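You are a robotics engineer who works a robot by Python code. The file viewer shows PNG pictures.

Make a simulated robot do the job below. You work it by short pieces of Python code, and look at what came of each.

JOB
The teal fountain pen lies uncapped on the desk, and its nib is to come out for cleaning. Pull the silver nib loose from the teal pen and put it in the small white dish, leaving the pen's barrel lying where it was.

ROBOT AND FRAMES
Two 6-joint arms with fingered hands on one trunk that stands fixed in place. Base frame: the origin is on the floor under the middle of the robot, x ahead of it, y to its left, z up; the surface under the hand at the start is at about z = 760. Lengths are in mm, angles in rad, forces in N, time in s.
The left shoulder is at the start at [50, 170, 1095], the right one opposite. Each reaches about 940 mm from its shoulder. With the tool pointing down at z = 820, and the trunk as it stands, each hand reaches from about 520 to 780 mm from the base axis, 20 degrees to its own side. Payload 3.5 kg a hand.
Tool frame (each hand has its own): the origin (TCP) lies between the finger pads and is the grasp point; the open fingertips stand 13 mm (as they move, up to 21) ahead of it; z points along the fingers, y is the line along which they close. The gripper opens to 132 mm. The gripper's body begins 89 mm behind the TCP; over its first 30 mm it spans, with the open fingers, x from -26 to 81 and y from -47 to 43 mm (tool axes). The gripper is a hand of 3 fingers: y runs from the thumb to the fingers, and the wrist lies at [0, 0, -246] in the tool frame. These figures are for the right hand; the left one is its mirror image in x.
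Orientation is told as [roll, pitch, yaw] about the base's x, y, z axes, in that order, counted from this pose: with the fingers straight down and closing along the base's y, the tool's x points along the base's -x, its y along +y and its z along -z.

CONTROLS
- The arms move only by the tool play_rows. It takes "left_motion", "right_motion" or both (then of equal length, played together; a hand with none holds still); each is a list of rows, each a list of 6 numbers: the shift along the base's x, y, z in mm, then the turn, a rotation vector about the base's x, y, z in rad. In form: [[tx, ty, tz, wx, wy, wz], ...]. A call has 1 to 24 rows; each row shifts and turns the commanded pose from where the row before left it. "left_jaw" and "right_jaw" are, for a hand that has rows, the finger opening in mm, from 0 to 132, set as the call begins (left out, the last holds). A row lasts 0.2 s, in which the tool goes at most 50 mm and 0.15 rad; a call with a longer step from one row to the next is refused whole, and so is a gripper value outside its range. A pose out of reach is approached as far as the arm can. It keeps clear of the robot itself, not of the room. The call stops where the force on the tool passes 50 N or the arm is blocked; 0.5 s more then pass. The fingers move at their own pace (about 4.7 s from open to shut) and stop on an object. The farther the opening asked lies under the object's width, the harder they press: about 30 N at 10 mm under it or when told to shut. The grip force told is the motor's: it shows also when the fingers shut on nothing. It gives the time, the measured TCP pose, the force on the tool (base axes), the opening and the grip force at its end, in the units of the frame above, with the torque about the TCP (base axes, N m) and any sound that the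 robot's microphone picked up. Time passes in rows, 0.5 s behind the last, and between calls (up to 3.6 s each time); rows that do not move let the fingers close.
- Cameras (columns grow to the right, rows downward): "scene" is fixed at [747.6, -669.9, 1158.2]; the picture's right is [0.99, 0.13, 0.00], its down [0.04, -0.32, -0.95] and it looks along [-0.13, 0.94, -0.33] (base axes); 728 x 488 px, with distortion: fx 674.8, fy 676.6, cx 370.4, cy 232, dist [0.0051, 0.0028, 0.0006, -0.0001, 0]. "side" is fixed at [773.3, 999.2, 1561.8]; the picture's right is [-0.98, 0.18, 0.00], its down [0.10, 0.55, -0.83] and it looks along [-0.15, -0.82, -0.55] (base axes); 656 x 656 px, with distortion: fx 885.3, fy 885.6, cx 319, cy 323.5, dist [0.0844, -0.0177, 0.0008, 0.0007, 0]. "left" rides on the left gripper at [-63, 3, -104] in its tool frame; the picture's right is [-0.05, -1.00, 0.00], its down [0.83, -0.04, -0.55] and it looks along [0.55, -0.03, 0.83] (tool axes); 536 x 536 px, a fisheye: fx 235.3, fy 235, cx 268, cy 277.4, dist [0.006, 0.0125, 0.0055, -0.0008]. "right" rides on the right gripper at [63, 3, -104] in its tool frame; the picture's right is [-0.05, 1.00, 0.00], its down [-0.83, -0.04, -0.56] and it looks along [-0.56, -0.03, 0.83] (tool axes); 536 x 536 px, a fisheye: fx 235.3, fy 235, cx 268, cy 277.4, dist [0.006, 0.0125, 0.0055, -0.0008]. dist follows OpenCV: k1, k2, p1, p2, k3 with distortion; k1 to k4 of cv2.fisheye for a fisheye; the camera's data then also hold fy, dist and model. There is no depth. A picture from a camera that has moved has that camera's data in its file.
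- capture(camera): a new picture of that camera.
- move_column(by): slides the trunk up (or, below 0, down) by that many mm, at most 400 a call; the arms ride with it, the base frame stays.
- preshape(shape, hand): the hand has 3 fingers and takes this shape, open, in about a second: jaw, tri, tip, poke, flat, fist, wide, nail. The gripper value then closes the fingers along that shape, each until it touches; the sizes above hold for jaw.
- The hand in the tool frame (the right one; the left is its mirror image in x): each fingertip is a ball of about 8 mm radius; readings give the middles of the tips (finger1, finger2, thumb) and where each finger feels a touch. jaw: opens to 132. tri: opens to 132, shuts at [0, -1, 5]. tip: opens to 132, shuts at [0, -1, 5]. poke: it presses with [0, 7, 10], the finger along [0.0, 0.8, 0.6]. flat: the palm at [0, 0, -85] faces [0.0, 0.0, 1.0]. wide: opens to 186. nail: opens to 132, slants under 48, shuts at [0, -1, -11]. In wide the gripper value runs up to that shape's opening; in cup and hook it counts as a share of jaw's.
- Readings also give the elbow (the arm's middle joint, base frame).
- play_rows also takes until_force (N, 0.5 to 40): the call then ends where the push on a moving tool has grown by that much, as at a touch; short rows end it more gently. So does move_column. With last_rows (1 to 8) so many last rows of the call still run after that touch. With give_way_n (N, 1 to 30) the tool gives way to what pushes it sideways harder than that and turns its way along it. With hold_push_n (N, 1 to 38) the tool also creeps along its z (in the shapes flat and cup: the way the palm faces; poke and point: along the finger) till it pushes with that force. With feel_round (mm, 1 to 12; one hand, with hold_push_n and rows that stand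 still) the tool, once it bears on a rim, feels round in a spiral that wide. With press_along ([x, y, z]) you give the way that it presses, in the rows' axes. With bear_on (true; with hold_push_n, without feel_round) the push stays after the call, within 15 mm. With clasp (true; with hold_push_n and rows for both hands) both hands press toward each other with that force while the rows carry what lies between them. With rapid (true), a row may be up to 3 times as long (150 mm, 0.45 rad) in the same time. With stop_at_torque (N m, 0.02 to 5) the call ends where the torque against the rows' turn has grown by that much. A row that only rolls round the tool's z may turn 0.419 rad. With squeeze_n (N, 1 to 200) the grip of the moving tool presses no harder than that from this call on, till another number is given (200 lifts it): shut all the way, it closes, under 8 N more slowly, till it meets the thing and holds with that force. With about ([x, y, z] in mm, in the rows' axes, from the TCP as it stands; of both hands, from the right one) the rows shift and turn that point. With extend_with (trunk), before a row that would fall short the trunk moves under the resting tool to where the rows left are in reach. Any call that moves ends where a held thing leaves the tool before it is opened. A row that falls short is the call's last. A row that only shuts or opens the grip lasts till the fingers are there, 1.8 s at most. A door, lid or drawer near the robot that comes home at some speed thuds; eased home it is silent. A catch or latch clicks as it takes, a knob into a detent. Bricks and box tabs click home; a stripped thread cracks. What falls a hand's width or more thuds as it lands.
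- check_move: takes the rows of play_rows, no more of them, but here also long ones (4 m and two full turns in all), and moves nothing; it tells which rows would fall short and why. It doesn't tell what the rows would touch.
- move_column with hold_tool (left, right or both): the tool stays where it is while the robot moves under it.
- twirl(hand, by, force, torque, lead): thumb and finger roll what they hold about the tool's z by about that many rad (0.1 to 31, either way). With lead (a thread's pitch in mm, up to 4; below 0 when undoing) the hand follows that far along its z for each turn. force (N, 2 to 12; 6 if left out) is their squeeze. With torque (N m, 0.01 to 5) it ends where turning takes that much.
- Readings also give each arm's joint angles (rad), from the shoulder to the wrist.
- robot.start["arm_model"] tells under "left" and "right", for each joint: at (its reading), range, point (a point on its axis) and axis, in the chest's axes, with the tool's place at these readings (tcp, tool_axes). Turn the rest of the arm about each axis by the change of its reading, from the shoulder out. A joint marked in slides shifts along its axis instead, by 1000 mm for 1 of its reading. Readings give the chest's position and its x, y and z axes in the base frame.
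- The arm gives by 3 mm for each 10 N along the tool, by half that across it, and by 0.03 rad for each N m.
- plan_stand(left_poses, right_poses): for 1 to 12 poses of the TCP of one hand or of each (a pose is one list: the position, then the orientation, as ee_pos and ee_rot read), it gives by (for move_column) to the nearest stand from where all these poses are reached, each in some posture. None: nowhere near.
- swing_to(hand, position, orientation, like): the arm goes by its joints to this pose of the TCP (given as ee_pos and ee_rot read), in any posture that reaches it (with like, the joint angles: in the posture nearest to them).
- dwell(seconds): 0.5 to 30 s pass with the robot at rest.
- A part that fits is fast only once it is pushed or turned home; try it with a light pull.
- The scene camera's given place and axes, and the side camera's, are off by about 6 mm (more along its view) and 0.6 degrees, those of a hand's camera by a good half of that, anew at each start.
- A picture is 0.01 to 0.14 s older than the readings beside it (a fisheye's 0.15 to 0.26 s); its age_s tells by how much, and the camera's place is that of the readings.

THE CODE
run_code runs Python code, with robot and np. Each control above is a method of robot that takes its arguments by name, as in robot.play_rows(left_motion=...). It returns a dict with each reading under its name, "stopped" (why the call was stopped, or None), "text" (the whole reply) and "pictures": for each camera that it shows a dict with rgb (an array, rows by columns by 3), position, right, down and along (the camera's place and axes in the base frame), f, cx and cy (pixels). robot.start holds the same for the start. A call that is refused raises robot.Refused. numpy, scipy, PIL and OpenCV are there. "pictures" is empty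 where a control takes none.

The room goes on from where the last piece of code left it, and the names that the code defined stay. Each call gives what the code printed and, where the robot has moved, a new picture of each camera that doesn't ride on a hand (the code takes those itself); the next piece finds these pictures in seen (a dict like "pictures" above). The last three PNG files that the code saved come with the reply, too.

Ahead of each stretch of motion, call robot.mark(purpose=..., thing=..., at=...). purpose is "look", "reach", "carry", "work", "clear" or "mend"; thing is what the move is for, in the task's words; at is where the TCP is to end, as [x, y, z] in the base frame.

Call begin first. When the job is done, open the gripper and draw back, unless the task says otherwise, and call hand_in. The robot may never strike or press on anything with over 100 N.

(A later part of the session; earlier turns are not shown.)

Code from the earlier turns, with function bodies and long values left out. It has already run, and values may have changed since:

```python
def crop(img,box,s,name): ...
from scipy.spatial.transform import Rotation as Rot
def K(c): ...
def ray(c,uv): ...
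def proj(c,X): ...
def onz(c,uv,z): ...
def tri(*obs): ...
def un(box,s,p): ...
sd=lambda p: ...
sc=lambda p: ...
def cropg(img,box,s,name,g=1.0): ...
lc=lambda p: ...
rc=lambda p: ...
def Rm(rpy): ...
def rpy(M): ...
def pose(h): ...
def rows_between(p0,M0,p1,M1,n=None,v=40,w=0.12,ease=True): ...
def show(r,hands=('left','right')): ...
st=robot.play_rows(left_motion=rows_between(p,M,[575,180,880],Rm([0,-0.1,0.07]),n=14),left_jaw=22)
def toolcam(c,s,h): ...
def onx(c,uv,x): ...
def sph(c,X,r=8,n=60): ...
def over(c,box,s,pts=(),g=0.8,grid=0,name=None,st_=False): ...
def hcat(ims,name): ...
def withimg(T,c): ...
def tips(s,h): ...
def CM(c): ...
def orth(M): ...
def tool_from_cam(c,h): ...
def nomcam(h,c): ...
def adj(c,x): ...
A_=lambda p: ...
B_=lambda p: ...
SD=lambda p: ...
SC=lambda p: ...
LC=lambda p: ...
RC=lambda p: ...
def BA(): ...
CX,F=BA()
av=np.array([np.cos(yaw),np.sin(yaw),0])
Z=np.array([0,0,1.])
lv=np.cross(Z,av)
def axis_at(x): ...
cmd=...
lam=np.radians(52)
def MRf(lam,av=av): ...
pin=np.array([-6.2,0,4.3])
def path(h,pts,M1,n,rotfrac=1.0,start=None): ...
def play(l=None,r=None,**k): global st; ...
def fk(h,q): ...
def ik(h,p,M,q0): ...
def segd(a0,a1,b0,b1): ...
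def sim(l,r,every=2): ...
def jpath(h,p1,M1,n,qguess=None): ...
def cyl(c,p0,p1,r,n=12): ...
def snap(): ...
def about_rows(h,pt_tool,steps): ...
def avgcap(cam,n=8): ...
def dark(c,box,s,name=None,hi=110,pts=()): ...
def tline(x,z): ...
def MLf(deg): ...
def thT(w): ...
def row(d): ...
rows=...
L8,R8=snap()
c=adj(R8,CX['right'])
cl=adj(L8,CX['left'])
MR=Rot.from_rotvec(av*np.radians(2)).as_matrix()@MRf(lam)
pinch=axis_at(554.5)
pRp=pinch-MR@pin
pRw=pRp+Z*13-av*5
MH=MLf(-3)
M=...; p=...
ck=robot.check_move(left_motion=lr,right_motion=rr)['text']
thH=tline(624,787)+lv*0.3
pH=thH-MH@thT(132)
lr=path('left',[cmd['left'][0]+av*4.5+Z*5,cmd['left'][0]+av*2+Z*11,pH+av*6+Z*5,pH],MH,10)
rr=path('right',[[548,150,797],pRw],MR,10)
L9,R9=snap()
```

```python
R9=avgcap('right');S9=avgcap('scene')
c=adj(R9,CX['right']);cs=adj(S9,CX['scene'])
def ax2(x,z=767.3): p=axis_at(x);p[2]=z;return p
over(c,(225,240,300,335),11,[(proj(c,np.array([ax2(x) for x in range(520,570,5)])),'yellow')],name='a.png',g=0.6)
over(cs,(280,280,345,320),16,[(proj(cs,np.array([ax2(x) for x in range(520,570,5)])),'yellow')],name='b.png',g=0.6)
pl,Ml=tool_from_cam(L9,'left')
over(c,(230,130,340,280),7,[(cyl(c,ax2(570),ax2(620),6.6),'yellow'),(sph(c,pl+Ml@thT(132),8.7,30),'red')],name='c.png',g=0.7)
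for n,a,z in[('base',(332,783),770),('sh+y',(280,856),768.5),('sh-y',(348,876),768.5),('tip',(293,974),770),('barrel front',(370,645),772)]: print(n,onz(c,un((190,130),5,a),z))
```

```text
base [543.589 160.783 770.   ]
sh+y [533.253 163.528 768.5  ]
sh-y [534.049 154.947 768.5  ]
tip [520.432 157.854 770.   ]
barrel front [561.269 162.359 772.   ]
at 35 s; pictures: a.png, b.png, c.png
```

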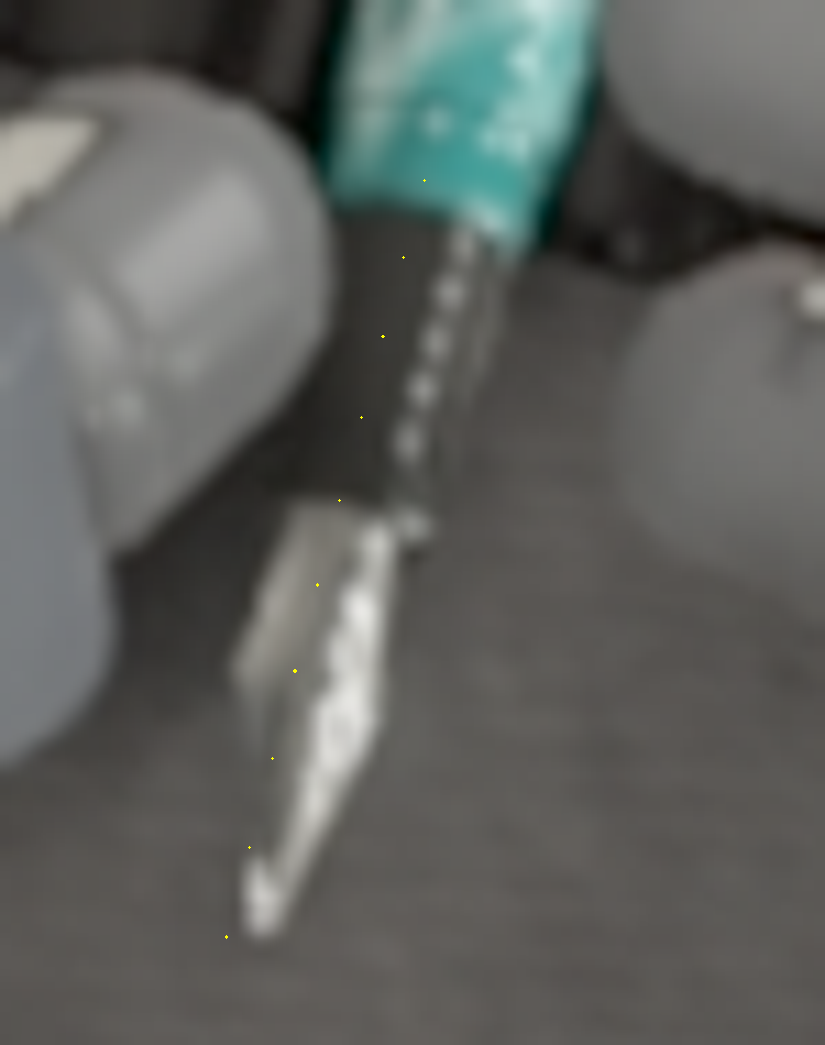

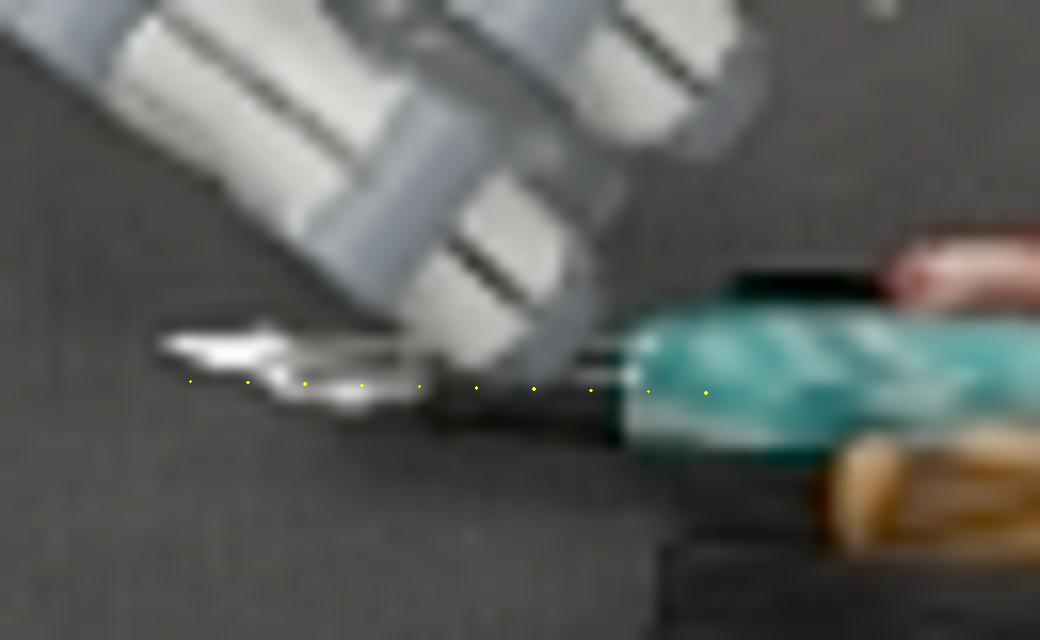

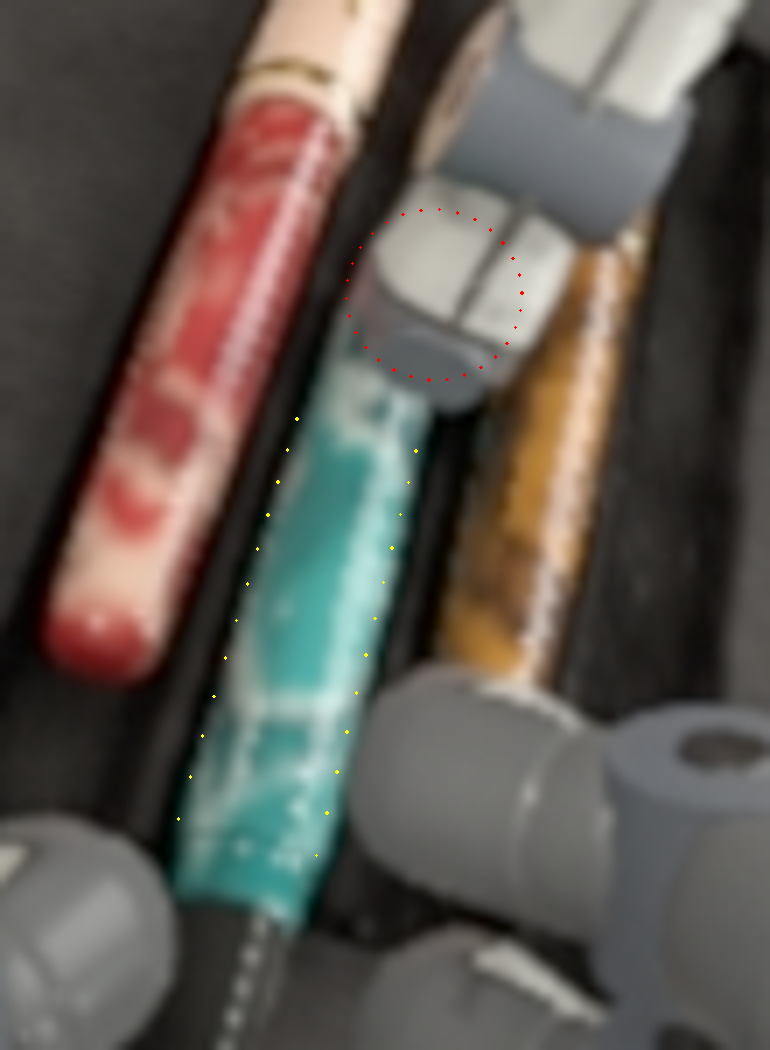

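```python
pinch=np.array([535.5,159.5,770.3]);pRp=pinch-MR@pin
cmd['right'][0]=np.array([549.3,163.5,790.8])
MH=MLf(-0.5);pH=tline(613,783)+lv*0.3-MH@thT(132)
lr=path('left',[pH+av*4+Z*2.5,pH],MH,6);rr=path('right',[pRp+Z*9+av*3,pRp+Z*2.5],MR,6)
robot.mark(purpose='reach',thing="silver nib",at=[float(x) for x in pRp.round()])
play(lr,rr);show(st)
robot.mark(purpose='work',thing="teal pen's barrel",at=[float(x) for x in (pH-Z*4).round()])
play([[0.]*6]*6,None,hold_push_n=14,press_along=[0,0,-1],bear_on=True);show(st,('left',));print(cmd['left'][0],cmd['right'][0])
L10,R10=snap();c=adj(R10,CX['right']);pr,Mr=tool_from_cam(R10,'right')
pc=pr+Mr@pin;print(pc)
over(L10,(330,200,500,330),6,name='a.png',g=0.7);over(c,(210,180,340,330),7,[(proj(c,np.array([pc-Z*4.3+lv*t for t in(-4,0,4)])),'yellow')],name='b.png',g=0.6)
```

```text
t 36.6 stopped None
  left_ee_pos [688.3, 172.3, 787.1]
  left_ee_rot [-0.009, -0.001, -1.494]
  left_contact_force [0.8, 0.1, -0.3]
  left_ft_torque [-0.04, 0.0, 0.0]
  left_width 131.0
  left_gripper_force 0.0
  left_shape tip
  left_fingertips [[-12.3, 73.1, 5.3], [12.8, 73.3, 5.5], [-0.5, -74.6, 3.2]]
  left_joint angles [0.003, 1.475, 0.0, 0.222, 0.003, -1.484, 0.073]
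  left_elbow [591.1, 171.4, 1042.1]
  right_ee_pos [535.0, 162.5, 779.8]
  right_ee_rot [0.543, 0.761, -2.382]
  right_contact_force [-0.3, 0.6, -0.3]
  right_ft_torque [0.02, -0.01, -0.03]
  right_width 14.8
  right_gripper_force 0.1
  right_shape tip
  right_fingertips [[12.1, 14.6, 5.0], [-12.0, 15.3, 4.5], [-0.3, -16.1, 4.2]]
  right_joint angles [-0.838, 1.216, 0.0, 0.045, -0.965, -0.754, 2.45]
  right_elbow [280.6, 83.5, 969.2]
["left joints allow a turn about the tool's z of: [2.967, -2.793]", "right joints allow a turn about the tool's z of: [0.524, -5.411]", 'trunk travel left (down, up): [-580.0, 130.0]', 'chest position: [2.8, 0.9, 1095.2]']
t 38.1 stopped None
  left_ee_pos [688.3, 173.2, 779.7]
  left_ee_rot [-0.04, -0.003, -1.491]
  left_contact_force [2.2, -1.1, 13.7]
  left_mean force [2.16, -0.15, 9.65]
  left_still pressing with 14
  left_ft_torque [-0.08, 1.11, 0.01]
  left_width 130.3
  left_gripper_force 0.0
  left_shape tip
  left_fingertips [[-12.3, 73.1, 5.3], [12.8, 73.3, 5.5], [0.3, -77.4, 2.9]]
  left_touch [None, None, [-0.2, -79.9, 8.6]]
  left_joint angles [0.005, 1.466, 0.0, 0.23, 0.005, -1.503, 0.072]
  left_elbow [596.7, 172.5, 1036.9]
["left joints allow a turn about the tool's z of: [2.967, -2.793]", 'trunk travel left (down, up): [-580.0, 130.0]', 'chest position: [-0.7, -0.3, 1093.7]']
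[687.597 171.183 786.147] [535.339 162.401 779.763]
cam poses [687.1 173.4 779.3] [534.8 163.  780.6]
[534.892 160.101 773.655]
at 38 s; pictures: scene, side, a.png, b.png
```

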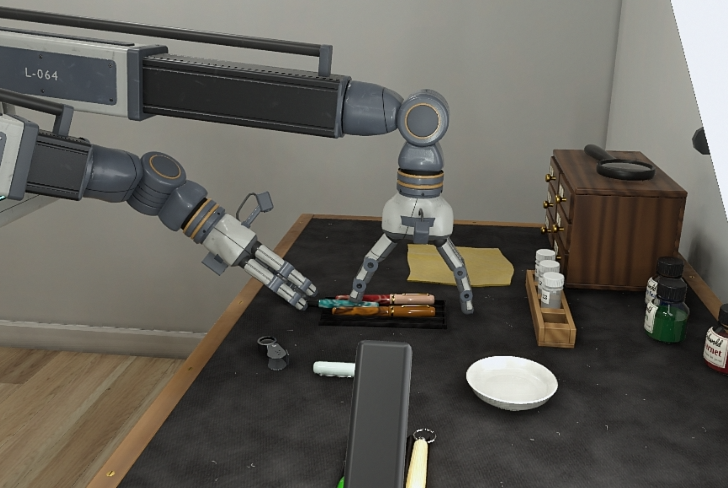

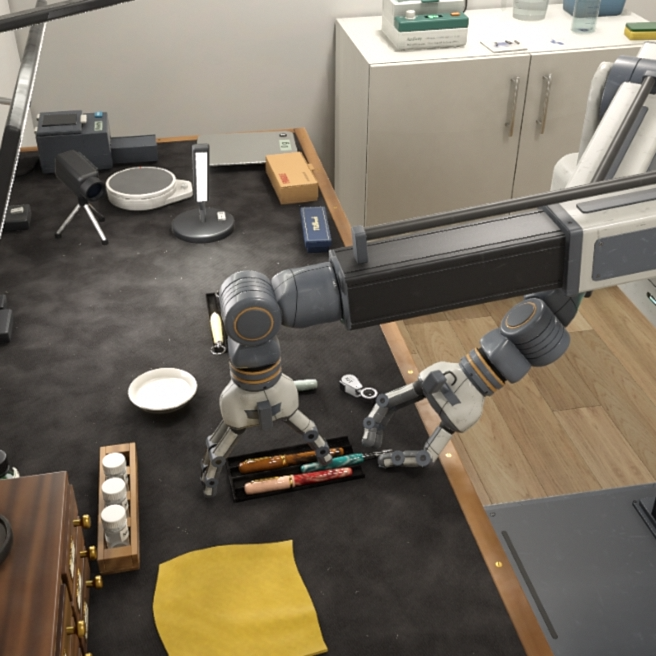

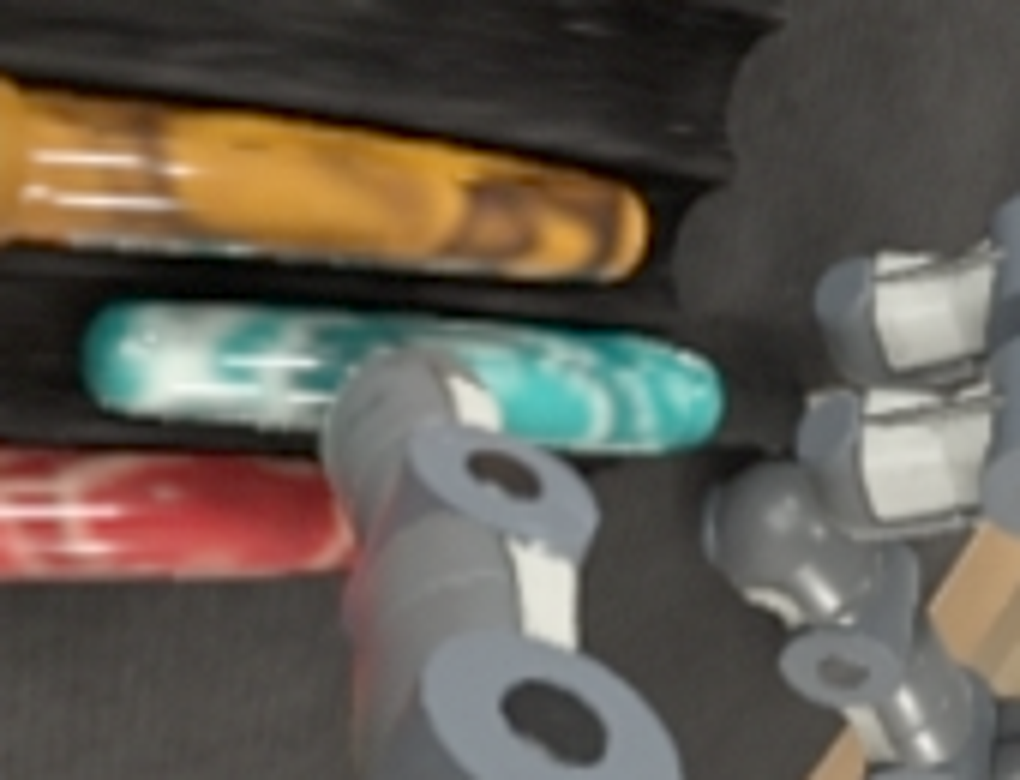

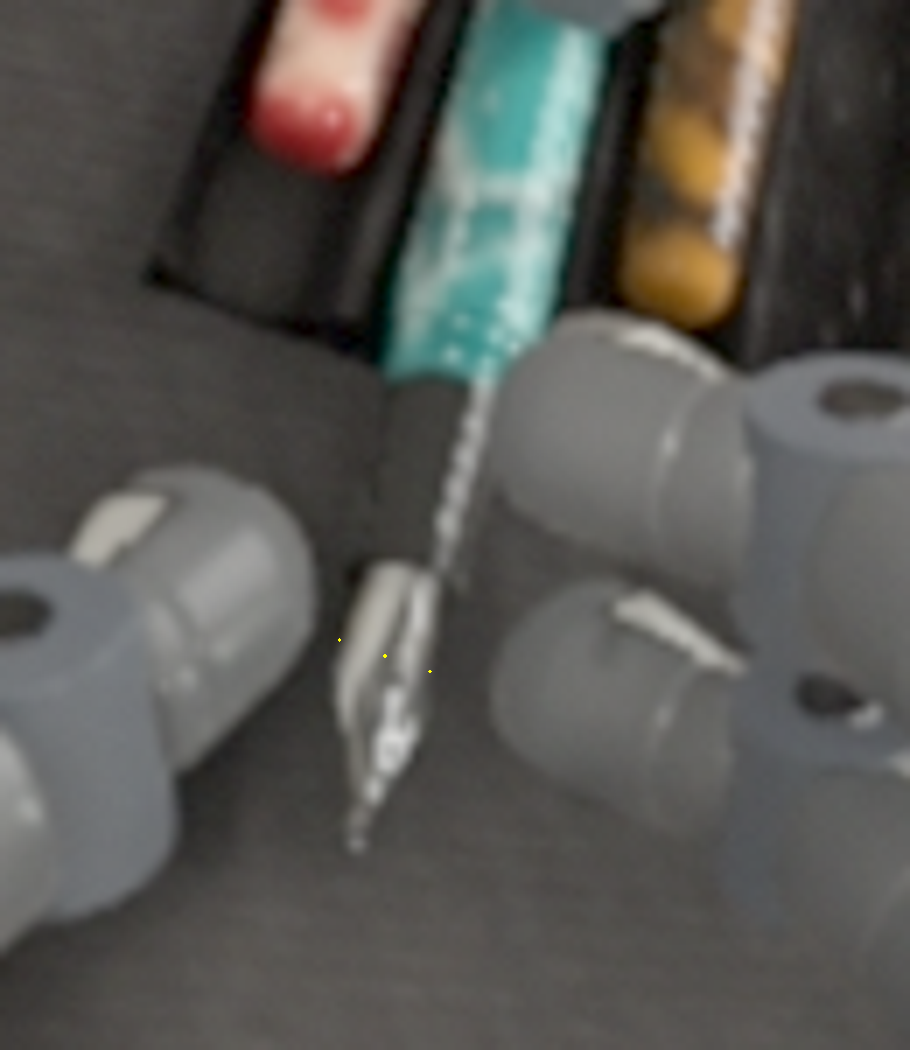

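```python
robot.mark(purpose='reach',thing="silver nib",at=[float(x) for x in pRp.round()])
play(None,[row(av*0.1+[0,0,-0.8])]*5,until_force=2);show(st,('right',))
play(None,[[0.]*6]*4,right_jaw=0,squeeze_n=15);show(st)
L11,R11=snap()
over(L11,(380,210,500,330),8,name='a.png',g=0.7);over(R11,(210,180,340,330),7,name='b.png',g=0.6)
```

```text
t 39.5 stopped stopped in row 5 (right hand): the force on the tool changed by as much as was asked; the commanded pose now lies on the row's line, as far along as the tool got
  right_ee_pos [534.6, 162.3, 778.9]
  right_ee_rot [0.543, 0.762, -2.382]
  right_contact_force [0.2, -0.1, 0.8]
  right_ft_torque [0.01, 0.0, 0.02]
  right_width 13.6
  right_gripper_force 0.1
  right_shape tip
  right_fingertips [[12.1, 14.6, 5.0], [-12.0, 15.3, 4.5], [-0.2, -15.3, 3.8]]
  right_touch [None, None, [-5.0, -17.6, 14.9]]
  right_joint angles [-0.84, 1.213, 0.0, 0.045, -0.967, -0.754, 2.454]
  right_elbow [280.6, 83.5, 969.2]
["right joints allow a turn about the tool's z of: [0.524, -5.411]", 'trunk travel left (down, up): [-581.0, 129.0]', 'chest position: [-1.0, -0.3, 1093.6]', "stopped in row 5 (right hand): the force on the tool changed by as much as was asked; the commanded pose now lies on the row's line, as far along as the tool got"]
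t 41.6 stopped None
  left_ee_pos [687.0, 171.7, 780.3]
  left_ee_rot [-0.043, -0.002, -1.491]
  left_contact_force [0.1, 0.0, 14.4]
  left_mean force [0.47, -0.34, 14.65]
  left_still pressing with 14
  left_ft_torque [-0.11, 1.08, 0.03]
  left_width 130.1
  left_gripper_force 0.1
  left_shape tip
  left_fingertips [[-12.3, 73.1, 5.3], [12.8, 73.3, 5.5], [0.1, -75.5, 4.2]]
  left_touch [None, None, [0.7, -77.4, 10.2]]
  left_joint angles [0.005, 1.466, 0.0, 0.23, 0.005, -1.51, 0.072]
  left_elbow [596.7, 172.5, 1036.9]
  right_ee_pos [535.1, 163.8, 781.0]
  right_ee_rot [0.547, 0.763, -2.378]
  right_contact_force [-0.7, 1.3, 3.0]
  right_mean force [-0.19, 0.07, 1.62]
  right_ft_torque [-0.02, 0.01, 0.03]
  right_width 0.0
  right_gripper_force 13.2
  right_shape tip
  right_fingertips [[12.5, 2.7, 4.0], [-11.5, 6.7, 4.7], [-0.6, -3.2, 2.3]]
  right_touch [None, [-11.4, 1.3, 5.8], None]
  right_joint angles [-0.84, 1.215, 0.0, 0.045, -0.967, -0.754, 2.452]
  right_elbow [280.6, 83.5, 969.2]
["right joints allow a turn about the tool's z of: [0.524, -5.411]", 'trunk travel left (down, up): [-581.0, 129.0]', 'chest position: [-1.2, -0.4, 1093.7]']
cam poses [687.  172.9 779.2] [533.8 164.5 779.7]
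at 42 s; pictures: scene, side, a.png, b.png
```

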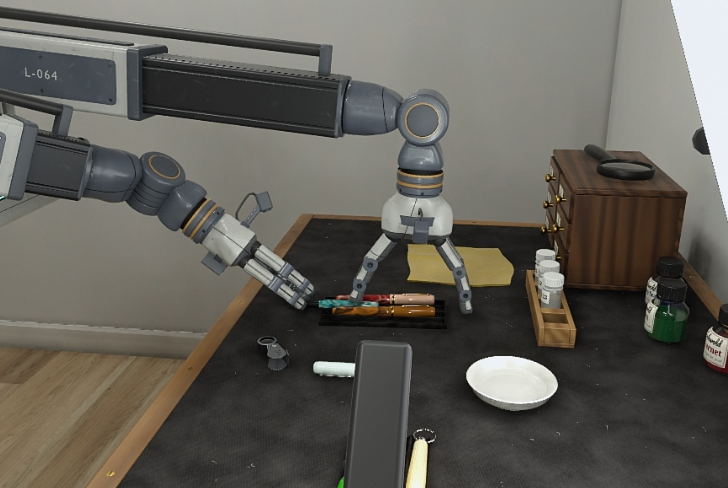

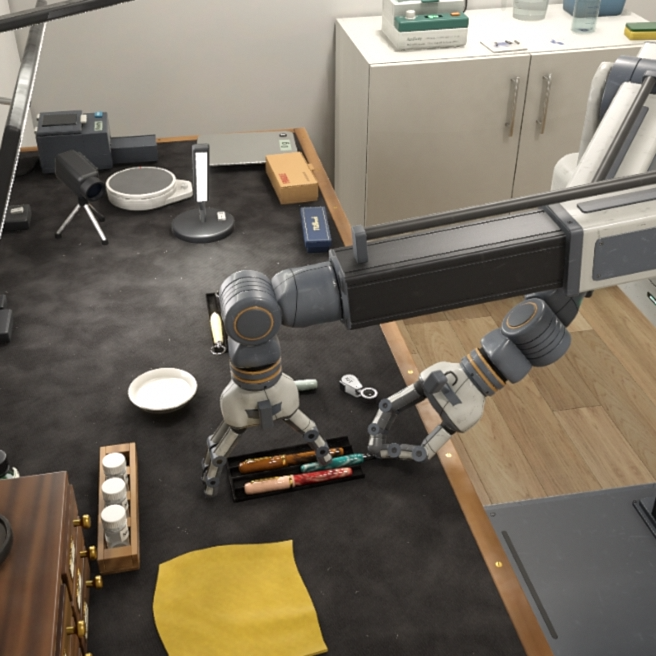

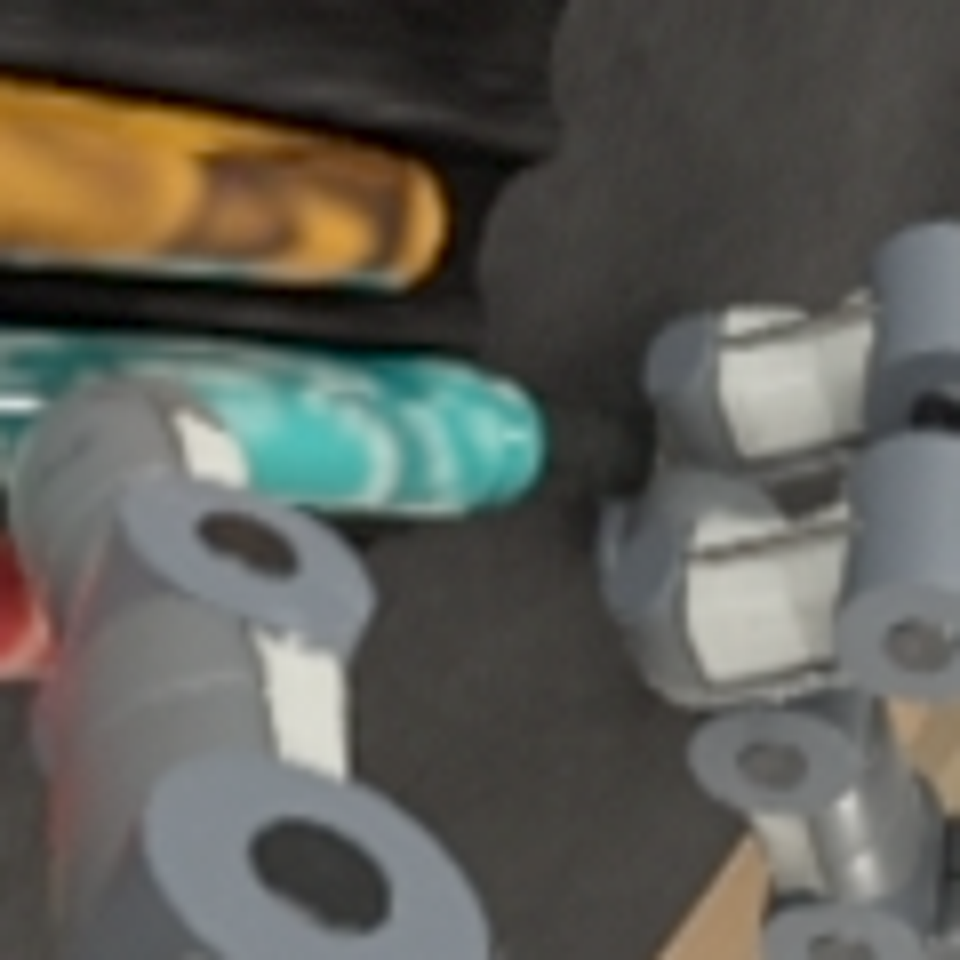

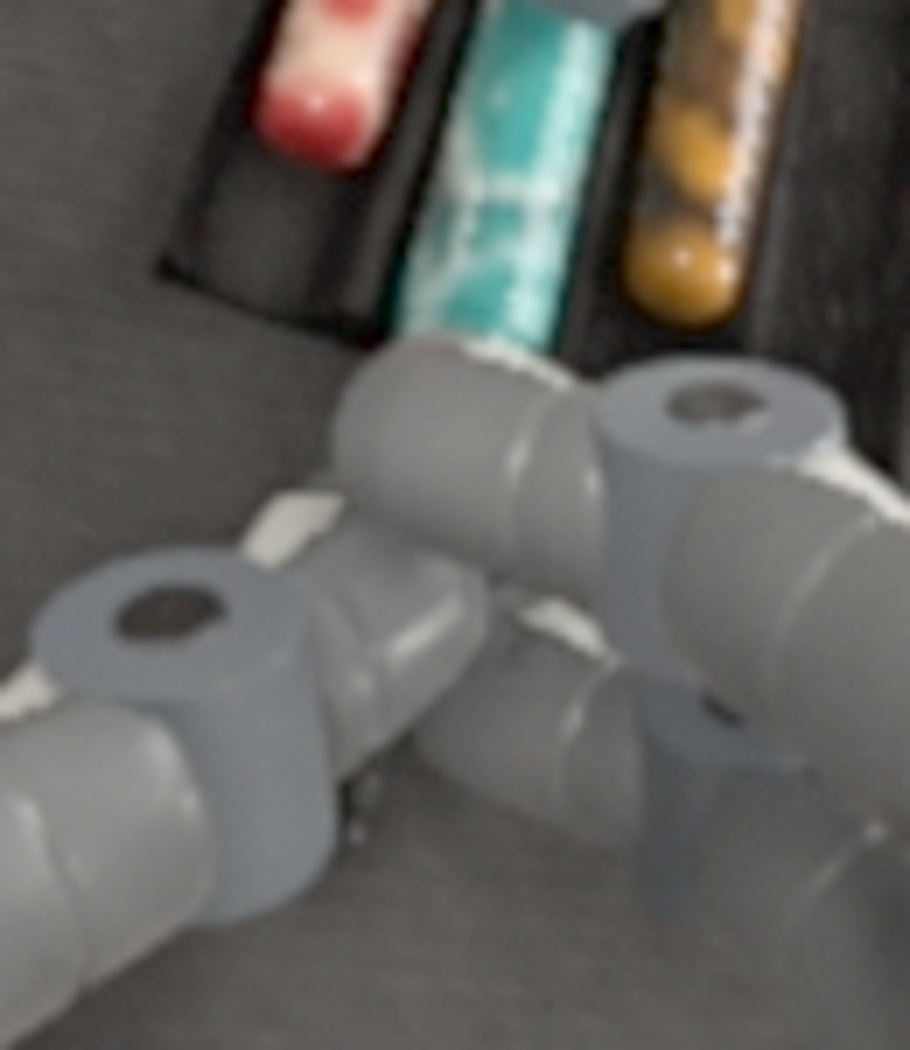

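```python
cmd['right'][0]=np.array([535.0,162.7,778.9])
pt=np.array([-0.545,0.839,0.04]);pt/=np.linalg.norm(pt);qt=np.cross(pt,Z);qt/=np.linalg.norm(qt);zt=np.cross(qt,pt)
MR2=Rot.from_rotvec(av*np.radians(1.5)).as_matrix()@MRf(np.radians(63));print(MR2)
pc0=cmd['right'][0]+cmd['right'][1]@pin;pc1=np.array([535.3,159.4,771.6]);print(pc0)
rv=Rot.from_matrix(MR2@cmd['right'][1].T).as_rotvec()
fr=[0,0.15,0.3,0.3,0.2,0.05];dz=[0.8,0.5,0,-0.3,-0.5,-0.5]
rows=about_rows('right',pin,[((pc1-pc0)*f+Z*z,rv*f) for f,z in zip(fr,dz)])
ck=robot.check_move(right_motion=rows+[row(-av*35)])['text'];print(ck)
if ck.startswith('every row'):
    robot.mark(purpose='mend',thing="silver nib",at=[float(x) for x in (pc1-Z*2.5-MR2@pin).round()])
    play(None,rows,right_jaw=8);show(st);print(cmd['right'][0])
    L12,R12=snap();c=adj(R12,CX['right']);pr,Mr=tool_from_cam(R12,'right');pc=pr+Mr@pin;print(pc);pc[2]=768.5
    over(L12,(380,210,500,330),8,name='a.png',g=0.7);over(c,(210,180,340,330),7,[(proj(c,np.array([pc+lv*t for t in(-4,0,4)])),'yellow')],name='b.png',g=0.6)
```

```text
[[ 0.36   0.281  0.89 ]
 [ 0.553 -0.832  0.039]
 [ 0.751  0.478 -0.455]]
[535.161 159.799 771.937]
right hand would fall short: row 7 (row 7: the arm would meet the robot's body; short by 34.0 mm and 0.0 rad; the last pose is in reach with the trunk moved by -50.0 mm; with extend_with the robot looks for a place from which the rows are in reach)
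right fingertips at the last pose, as now bent (base frame): [[508.0, 165.0, 786.0], [501.0, 148.0, 769.0], [500.0, 163.0, 775.0]]
at 42 s; pictures: scene, side
```

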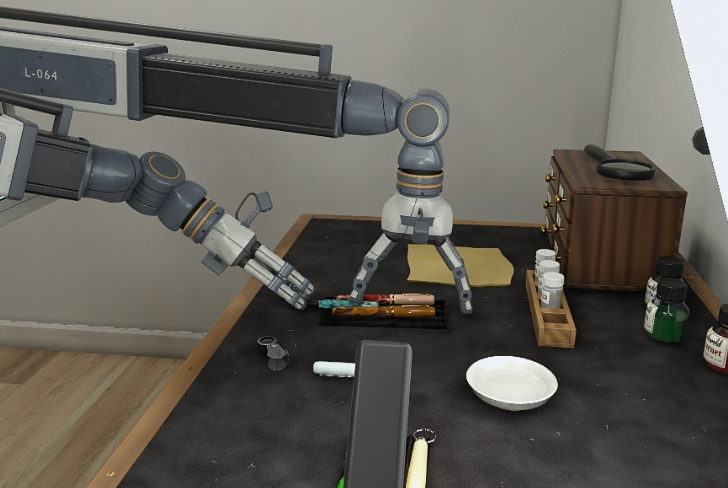

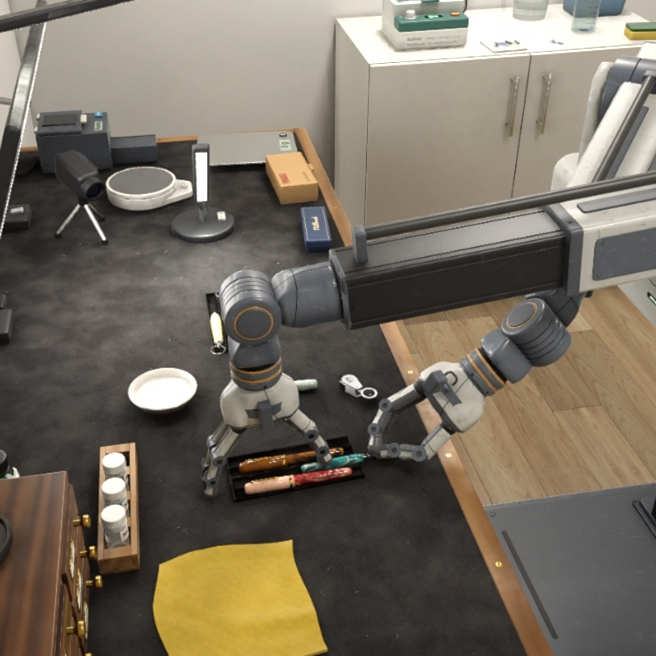

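```python
for lamd,yw in[(63,0),(60,0),(57,0),(63,5),(63,10),(60,5),(60,8)]:
    M_=Rot.from_rotvec(Z*np.radians(yw)).as_matrix()@Rot.from_rotvec(av*np.radians(1.5)).as_matrix()@MRf(np.radians(lamd))
    rv=Rot.from_matrix(M_@cmd['right'][1].T).as_rotvec()
    rows=about_rows('right',pin,[((pc1-pc0),rv)])
    print(lamd,yw,robot.check_move(right_motion=rows+[row(-av*5)]*7)['text'].split('\n')[0])
ps=[list(pc1-MR2@pin-av*d)+list(rpy(MR2)) for d in(0,35)]
print(robot.plan_stand(right_poses=ps,left_poses=[list(st['left_ee_pos'])+list(st['left_ee_rot'])]*2)['text'])
```

```text
63 0 right hand would fall short: row 1, 2, 3, 4, 5, 6, 7, 8 (row 1: the arm would meet the robot's body; short by 1.0 mm and 0.07 rad; the last pose is in reach with the trunk moved by -50.0 mm; with extend_with the robot looks for a place from which the rows are in reach)
60 0 right hand would fall short: row 2, 3, 4, 5, 6, 7, 8 (row 2: the arm would meet the robot's body; short by 4.0 mm and 0.0 rad; the last pose is in reach with the trunk moved by -50.0 mm; with extend_with the robot looks for a place from which the rows are in reach)
57 0 right hand would fall short: row 6, 7, 8 (row 6: the arm would meet the robot's body; short by 5.0 mm and 0.0 rad; the last pose is in reach with the trunk moved by -50.0 mm; with extend_with the robot looks for a place from which the rows are in reach)
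63 5 right hand would fall short: row 1, 2, 3, 4, 5, 6, 7, 8 (row 1: the arm would meet the robot's body; short by 1.0 mm and 0.07 rad; the last pose is in reach with the trunk moved by -400.0 mm; with extend_with the robot looks for a place from which the rows are in reach)
63 10 right hand would fall short: row 1, 2, 3, 4, 5, 6, 7, 8 (row 1: the arm would meet the robot's body; short by 1.0 mm and 0.087 rad; the last pose is in reach with the trunk moved by -450.0 mm; with extend_with the robot looks for a place from which the rows are in reach)
60 5 right hand would fall short: row 2, 3, 4, 5, 6, 7, 8 (row 2: the arm would meet the robot's body; short by 5.0 mm and 0.0 rad; the last pose is in reach with the trunk moved by -400.0 mm; with extend_with the robot looks for a place from which the rows are in reach)
60 8 right hand would fall short: row 3, 4, 5, 6, 7, 8 (row 3: the arm would meet the robot's body; short by 8.0 mm and 0.0 rad; the last pose is in reach with the trunk moved by -400.0 mm; with extend_with the robot looks for a place from which the rows are in reach)
by: None
at 42 s; pictures: scene, side
```

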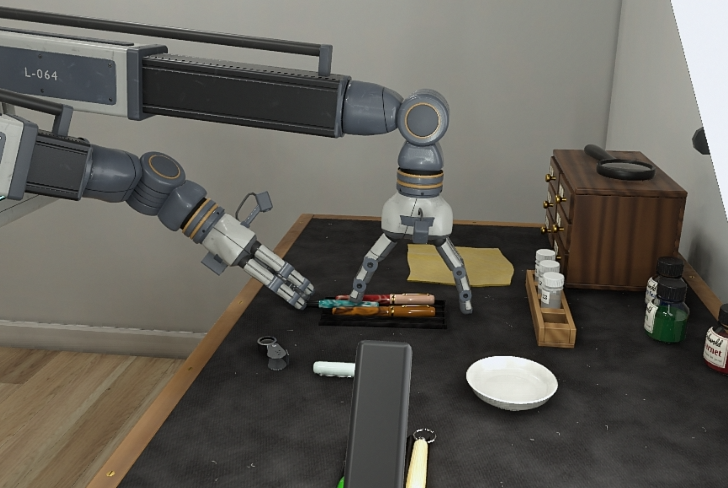

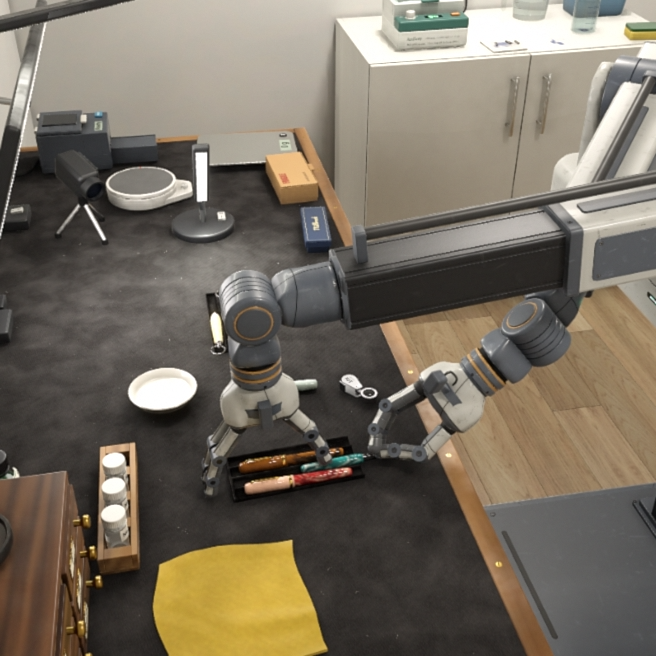

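```python
def MRg(lamd,yw=-3,roll=1.5): return Rot.from_rotvec(Z*np.radians(yw)).as_matrix()@Rot.from_rotvec(av*np.radians(roll)).as_matrix()@MRf(np.radians(lamd))
MR2=MRg(63);Mi=MRg(57.5)
pci=np.array([535.0,159.5,776.])
rv=Rot.from_matrix(Mi@cmd['right'][1].T).as_rotvec()
rows=about_rows('right',pin,[((pci-pc0)*g,rv*f) for f,g in zip([0.1,0.35,0.35,0.2],[0.4,0.4,0.2,0])])
ck=robot.check_move(right_motion=rows)['text'];print(ck)
if ck.startswith('every row'):
    robot.mark(purpose='mend',thing="silver nib",at=[float(x) for x in (pc1-Z*2.5-MR2@pin).round()])
    play(None,rows,right_jaw=8);show(st,('right',))
    st=robot.move_column(by=-48,hold_tool='both');show(st);print(cmd['right'][0])
    L12,R12=snap();c=adj(R12,CX['right']);pr,Mr=tool_from_cam(R12,'right');pc=pr+Mr@pin;print(pc);pc[2]=768.5
    over(L12,(380,210,500,330),8,name='a.png',g=0.7);over(c,(210,180,340,330),7,[(proj(c,np.array([pc+lv*t for t in(-4,0,4)])),'yellow')],name='b.png',g=0.6)
    rv=Rot.from_matrix(MR2@cmd['right'][1].T).as_rotvec()
    print(robot.check_move(right_motion=about_rows('right',pin,[(pc1-Z*3-pci,rv)])+[row(-av*5)]*8)['text'])
```

```text
every row is in reach
right fingertips at the last pose, as now bent (base frame): [[544.0, 167.0, 789.0], [535.0, 151.0, 774.0], [536.0, 166.0, 779.0]]
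t 43.5 stopped None
  right_ee_pos [536.4, 163.5, 782.3]
  right_ee_rot [0.704, 0.788, -2.28]
  right_contact_force [0.1, 0.2, -0.3]
  right_ft_torque [0.02, 0.0, 0.02]
  right_width 8.4
  right_gripper_force 0.1
  right_shape tip
  right_fingertips [[12.2, 11.2, 5.8], [-12.4, 12.4, 5.1], [-0.6, -13.0, 3.3]]
  right_joint angles [-0.878, 1.18, 0.0, 0.051, -1.147, -0.801, 2.58]
  right_elbow [271.1, 91.6, 953.3]
["right joints allow a turn about the tool's z of: [0.349, -5.585]", 'trunk travel left (down, up): [-581.0, 129.0]', 'chest position: [-1.0, -0.3, 1093.7]']
t 45.0 stopped None
  left_ee_pos [687.4, 171.9, 780.6]
  left_ee_rot [-0.039, 0.0, -1.491]
  left_contact_force [-1.3, 0.1, 11.9]
  left_still pressing with 14
  left_ft_torque [-0.08, 1.03, 0.04]
  left_width 130.0
  left_gripper_force 0.1
  left_shape tip
  left_fingertips [[-12.3, 73.1, 5.3], [12.8, 73.3, 5.5], [0.1, -75.5, 4.2]]
  left_touch [None, None, [-0.5, -78.6, 9.9]]
  left_joint angles [0.005, 1.543, 0.0, 0.227, 0.005, -1.583, 0.072]
  left_elbow [596.7, 173.0, 1030.8]
  right_ee_pos [536.5, 163.7, 782.5]
  right_ee_rot [0.703, 0.788, -2.28]
  right_contact_force [0.3, -0.1, -0.2]
  right_ft_torque [-0.01, 0.03, -0.02]
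  right_width 8.4
  right_gripper_force 0.0
  right_shape tip
  right_fingertips [[12.2, 11.2, 5.8], [-12.4, 12.4, 5.1], [-0.6, -13.0, 3.3]]
  right_joint angles [-0.878, 1.281, 0.0, 0.035, -1.061, -0.846, 2.456]
  right_elbow [266.9, 91.2, 944.2]
['trunk travel left (down, up): [-533.0, 177.0]', 'chest position: [1.2, 0.2, 1046.2]']
[534.208 162.855 782.712]
cam poses [687.6 173.5 779.3] [534.1 163.5 781.8]
[534.896 160.126 775.059]
right hand would fall short: row 9 (row 9: the arm would meet the robot's body; short by 4.0 mm and 0.0 rad; the last pose is in reach with the trunk moved by -350.0 mm; with extend_with the robot looks for a place from which the rows are in reach)
right fingertips at the last pose, as now bent (base frame): [[507.0, 156.0, 787.0], [498.0, 143.0, 769.0], [496.0, 170.0, 766.0]]
at 45 s; pictures: scene, side, a.png, b.png
```

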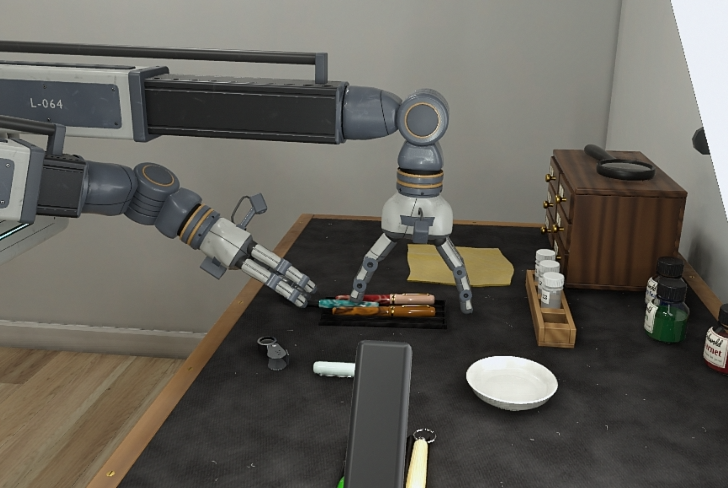

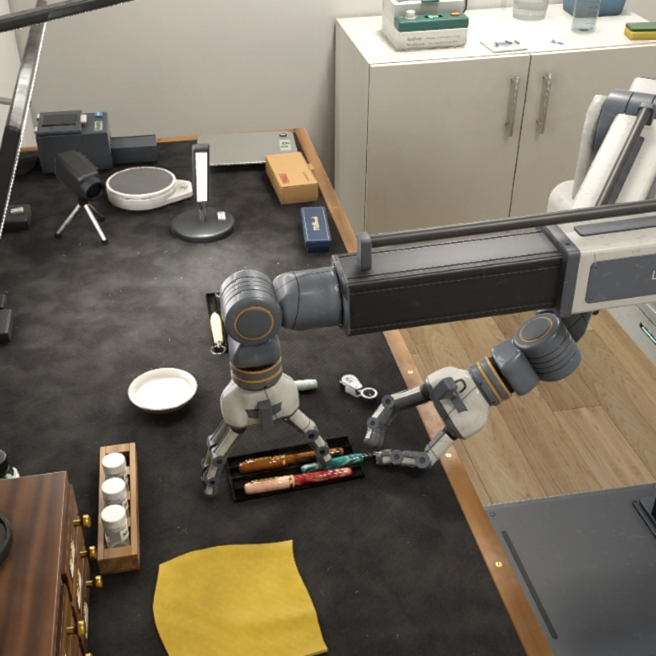

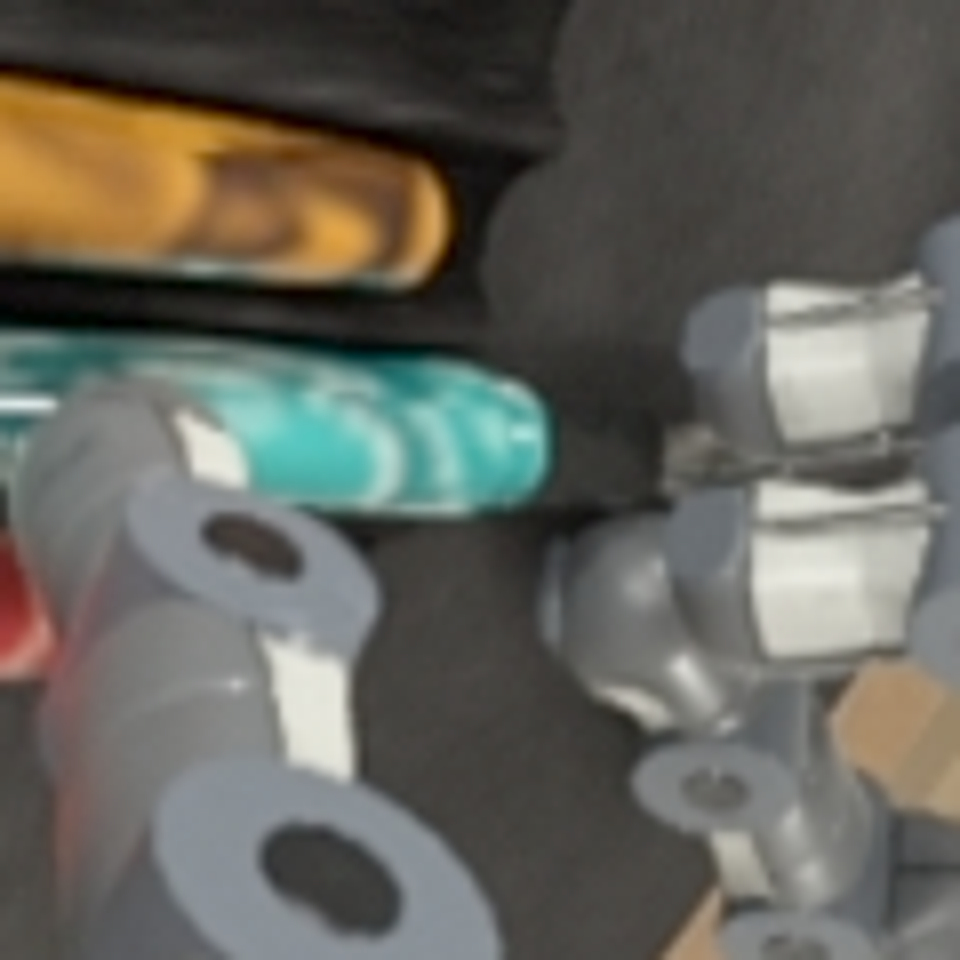

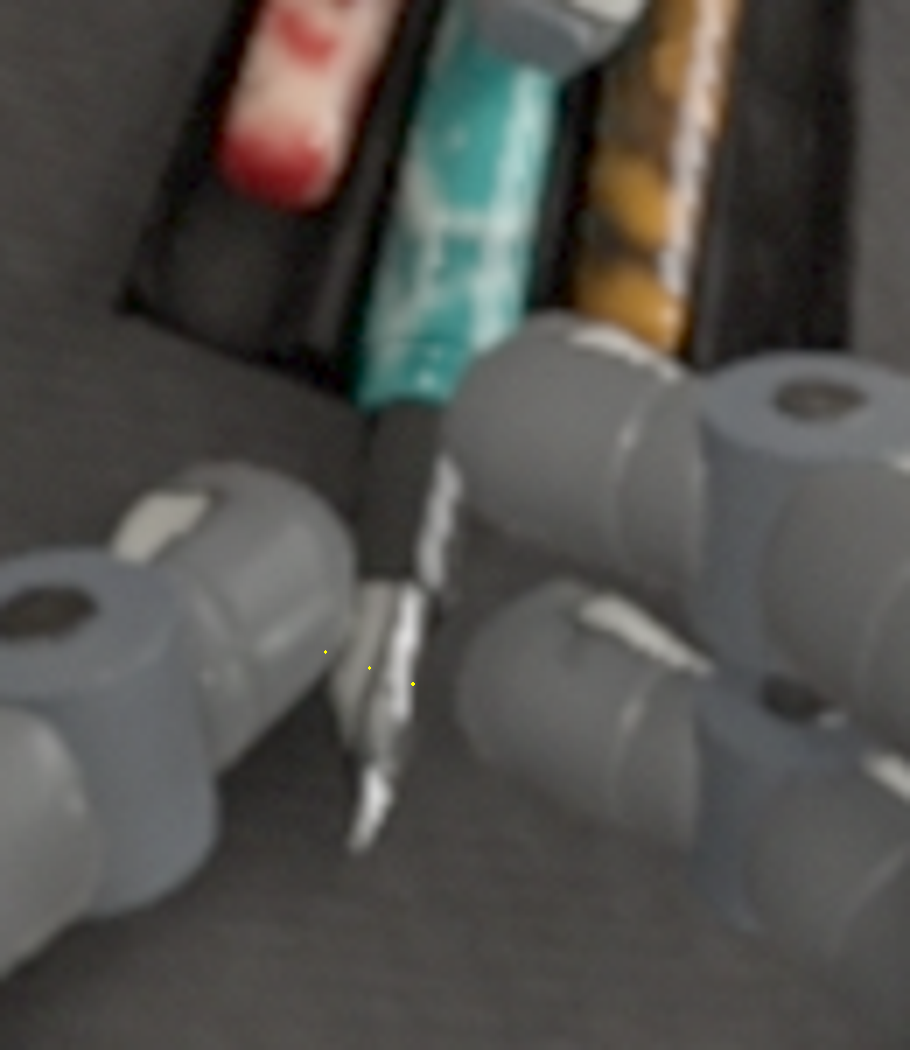

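```python
cmd['right'][0]=np.array([534.8,163.4,782.3])
rv=Rot.from_matrix(MR2@cmd['right'][1].T).as_rotvec()
rows=about_rows('right',pin,[(np.array([-0.5,-0.5,0])*f+Z*z,rv*f) for f,z in zip([0.25,0.35,0.3,0.1,0,0,0],[-0.8,-1.4,-1.4,-1.1,-0.8,-0.7,-0.5])])
play(None,rows);show(st,('right',));print(cmd['right'][0],tips(st,'right'))
L13,R13=snap();c=adj(R13,CX['right']);pr,Mr=tool_from_cam(R13,'right');pc=pr+Mr@pin;print(pc);pc[2]=768.5
over(L13,(380,210,500,330),8,name='a.png',g=0.7);over(c,(210,180,340,330),7,[(proj(c,np.array([pc+lv*t for t in(-4,0,4)])),'yellow')],name='b.png',g=0.6)
```

```text
t 46.9 stopped None
  right_ee_pos [534.5, 163.3, 776.5]
  right_ee_rot [0.813, 0.848, -2.201]
  right_contact_force [-0.5, 0.9, 3.8]
  right_ft_torque [0.08, -0.02, 0.01]
  right_width 8.7
  right_gripper_force 0.0
  right_shape tip
  right_fingertips [[12.2, 11.2, 5.8], [-12.4, 12.4, 5.1], [-0.3, -11.9, 3.2]]
  right_touch [None, None, [-4.6, -17.7, 9.1]]
  right_joint angles [-0.902, 1.22, 0.0, 0.035, -1.244, -0.843, 2.635]
  right_elbow [257.2, 92.7, 920.1]
["right joints allow a turn about the tool's z of: [0.349, -5.585]", 'trunk travel left (down, up): [-533.0, 177.0]', 'chest position: [1.1, 0.2, 1046.3]']
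[533.669 162.888 775.501] [[547.045 160.287 788.394]
 [537.113 146.134 770.84 ]
 [534.445 173.16  769.103]]
cam poses [687.7 173.6 779.7] [535.  162.1 776.7]
[536.439 158.727 770.059]
at 47 s; pictures: scene, side, a.png, b.png
```

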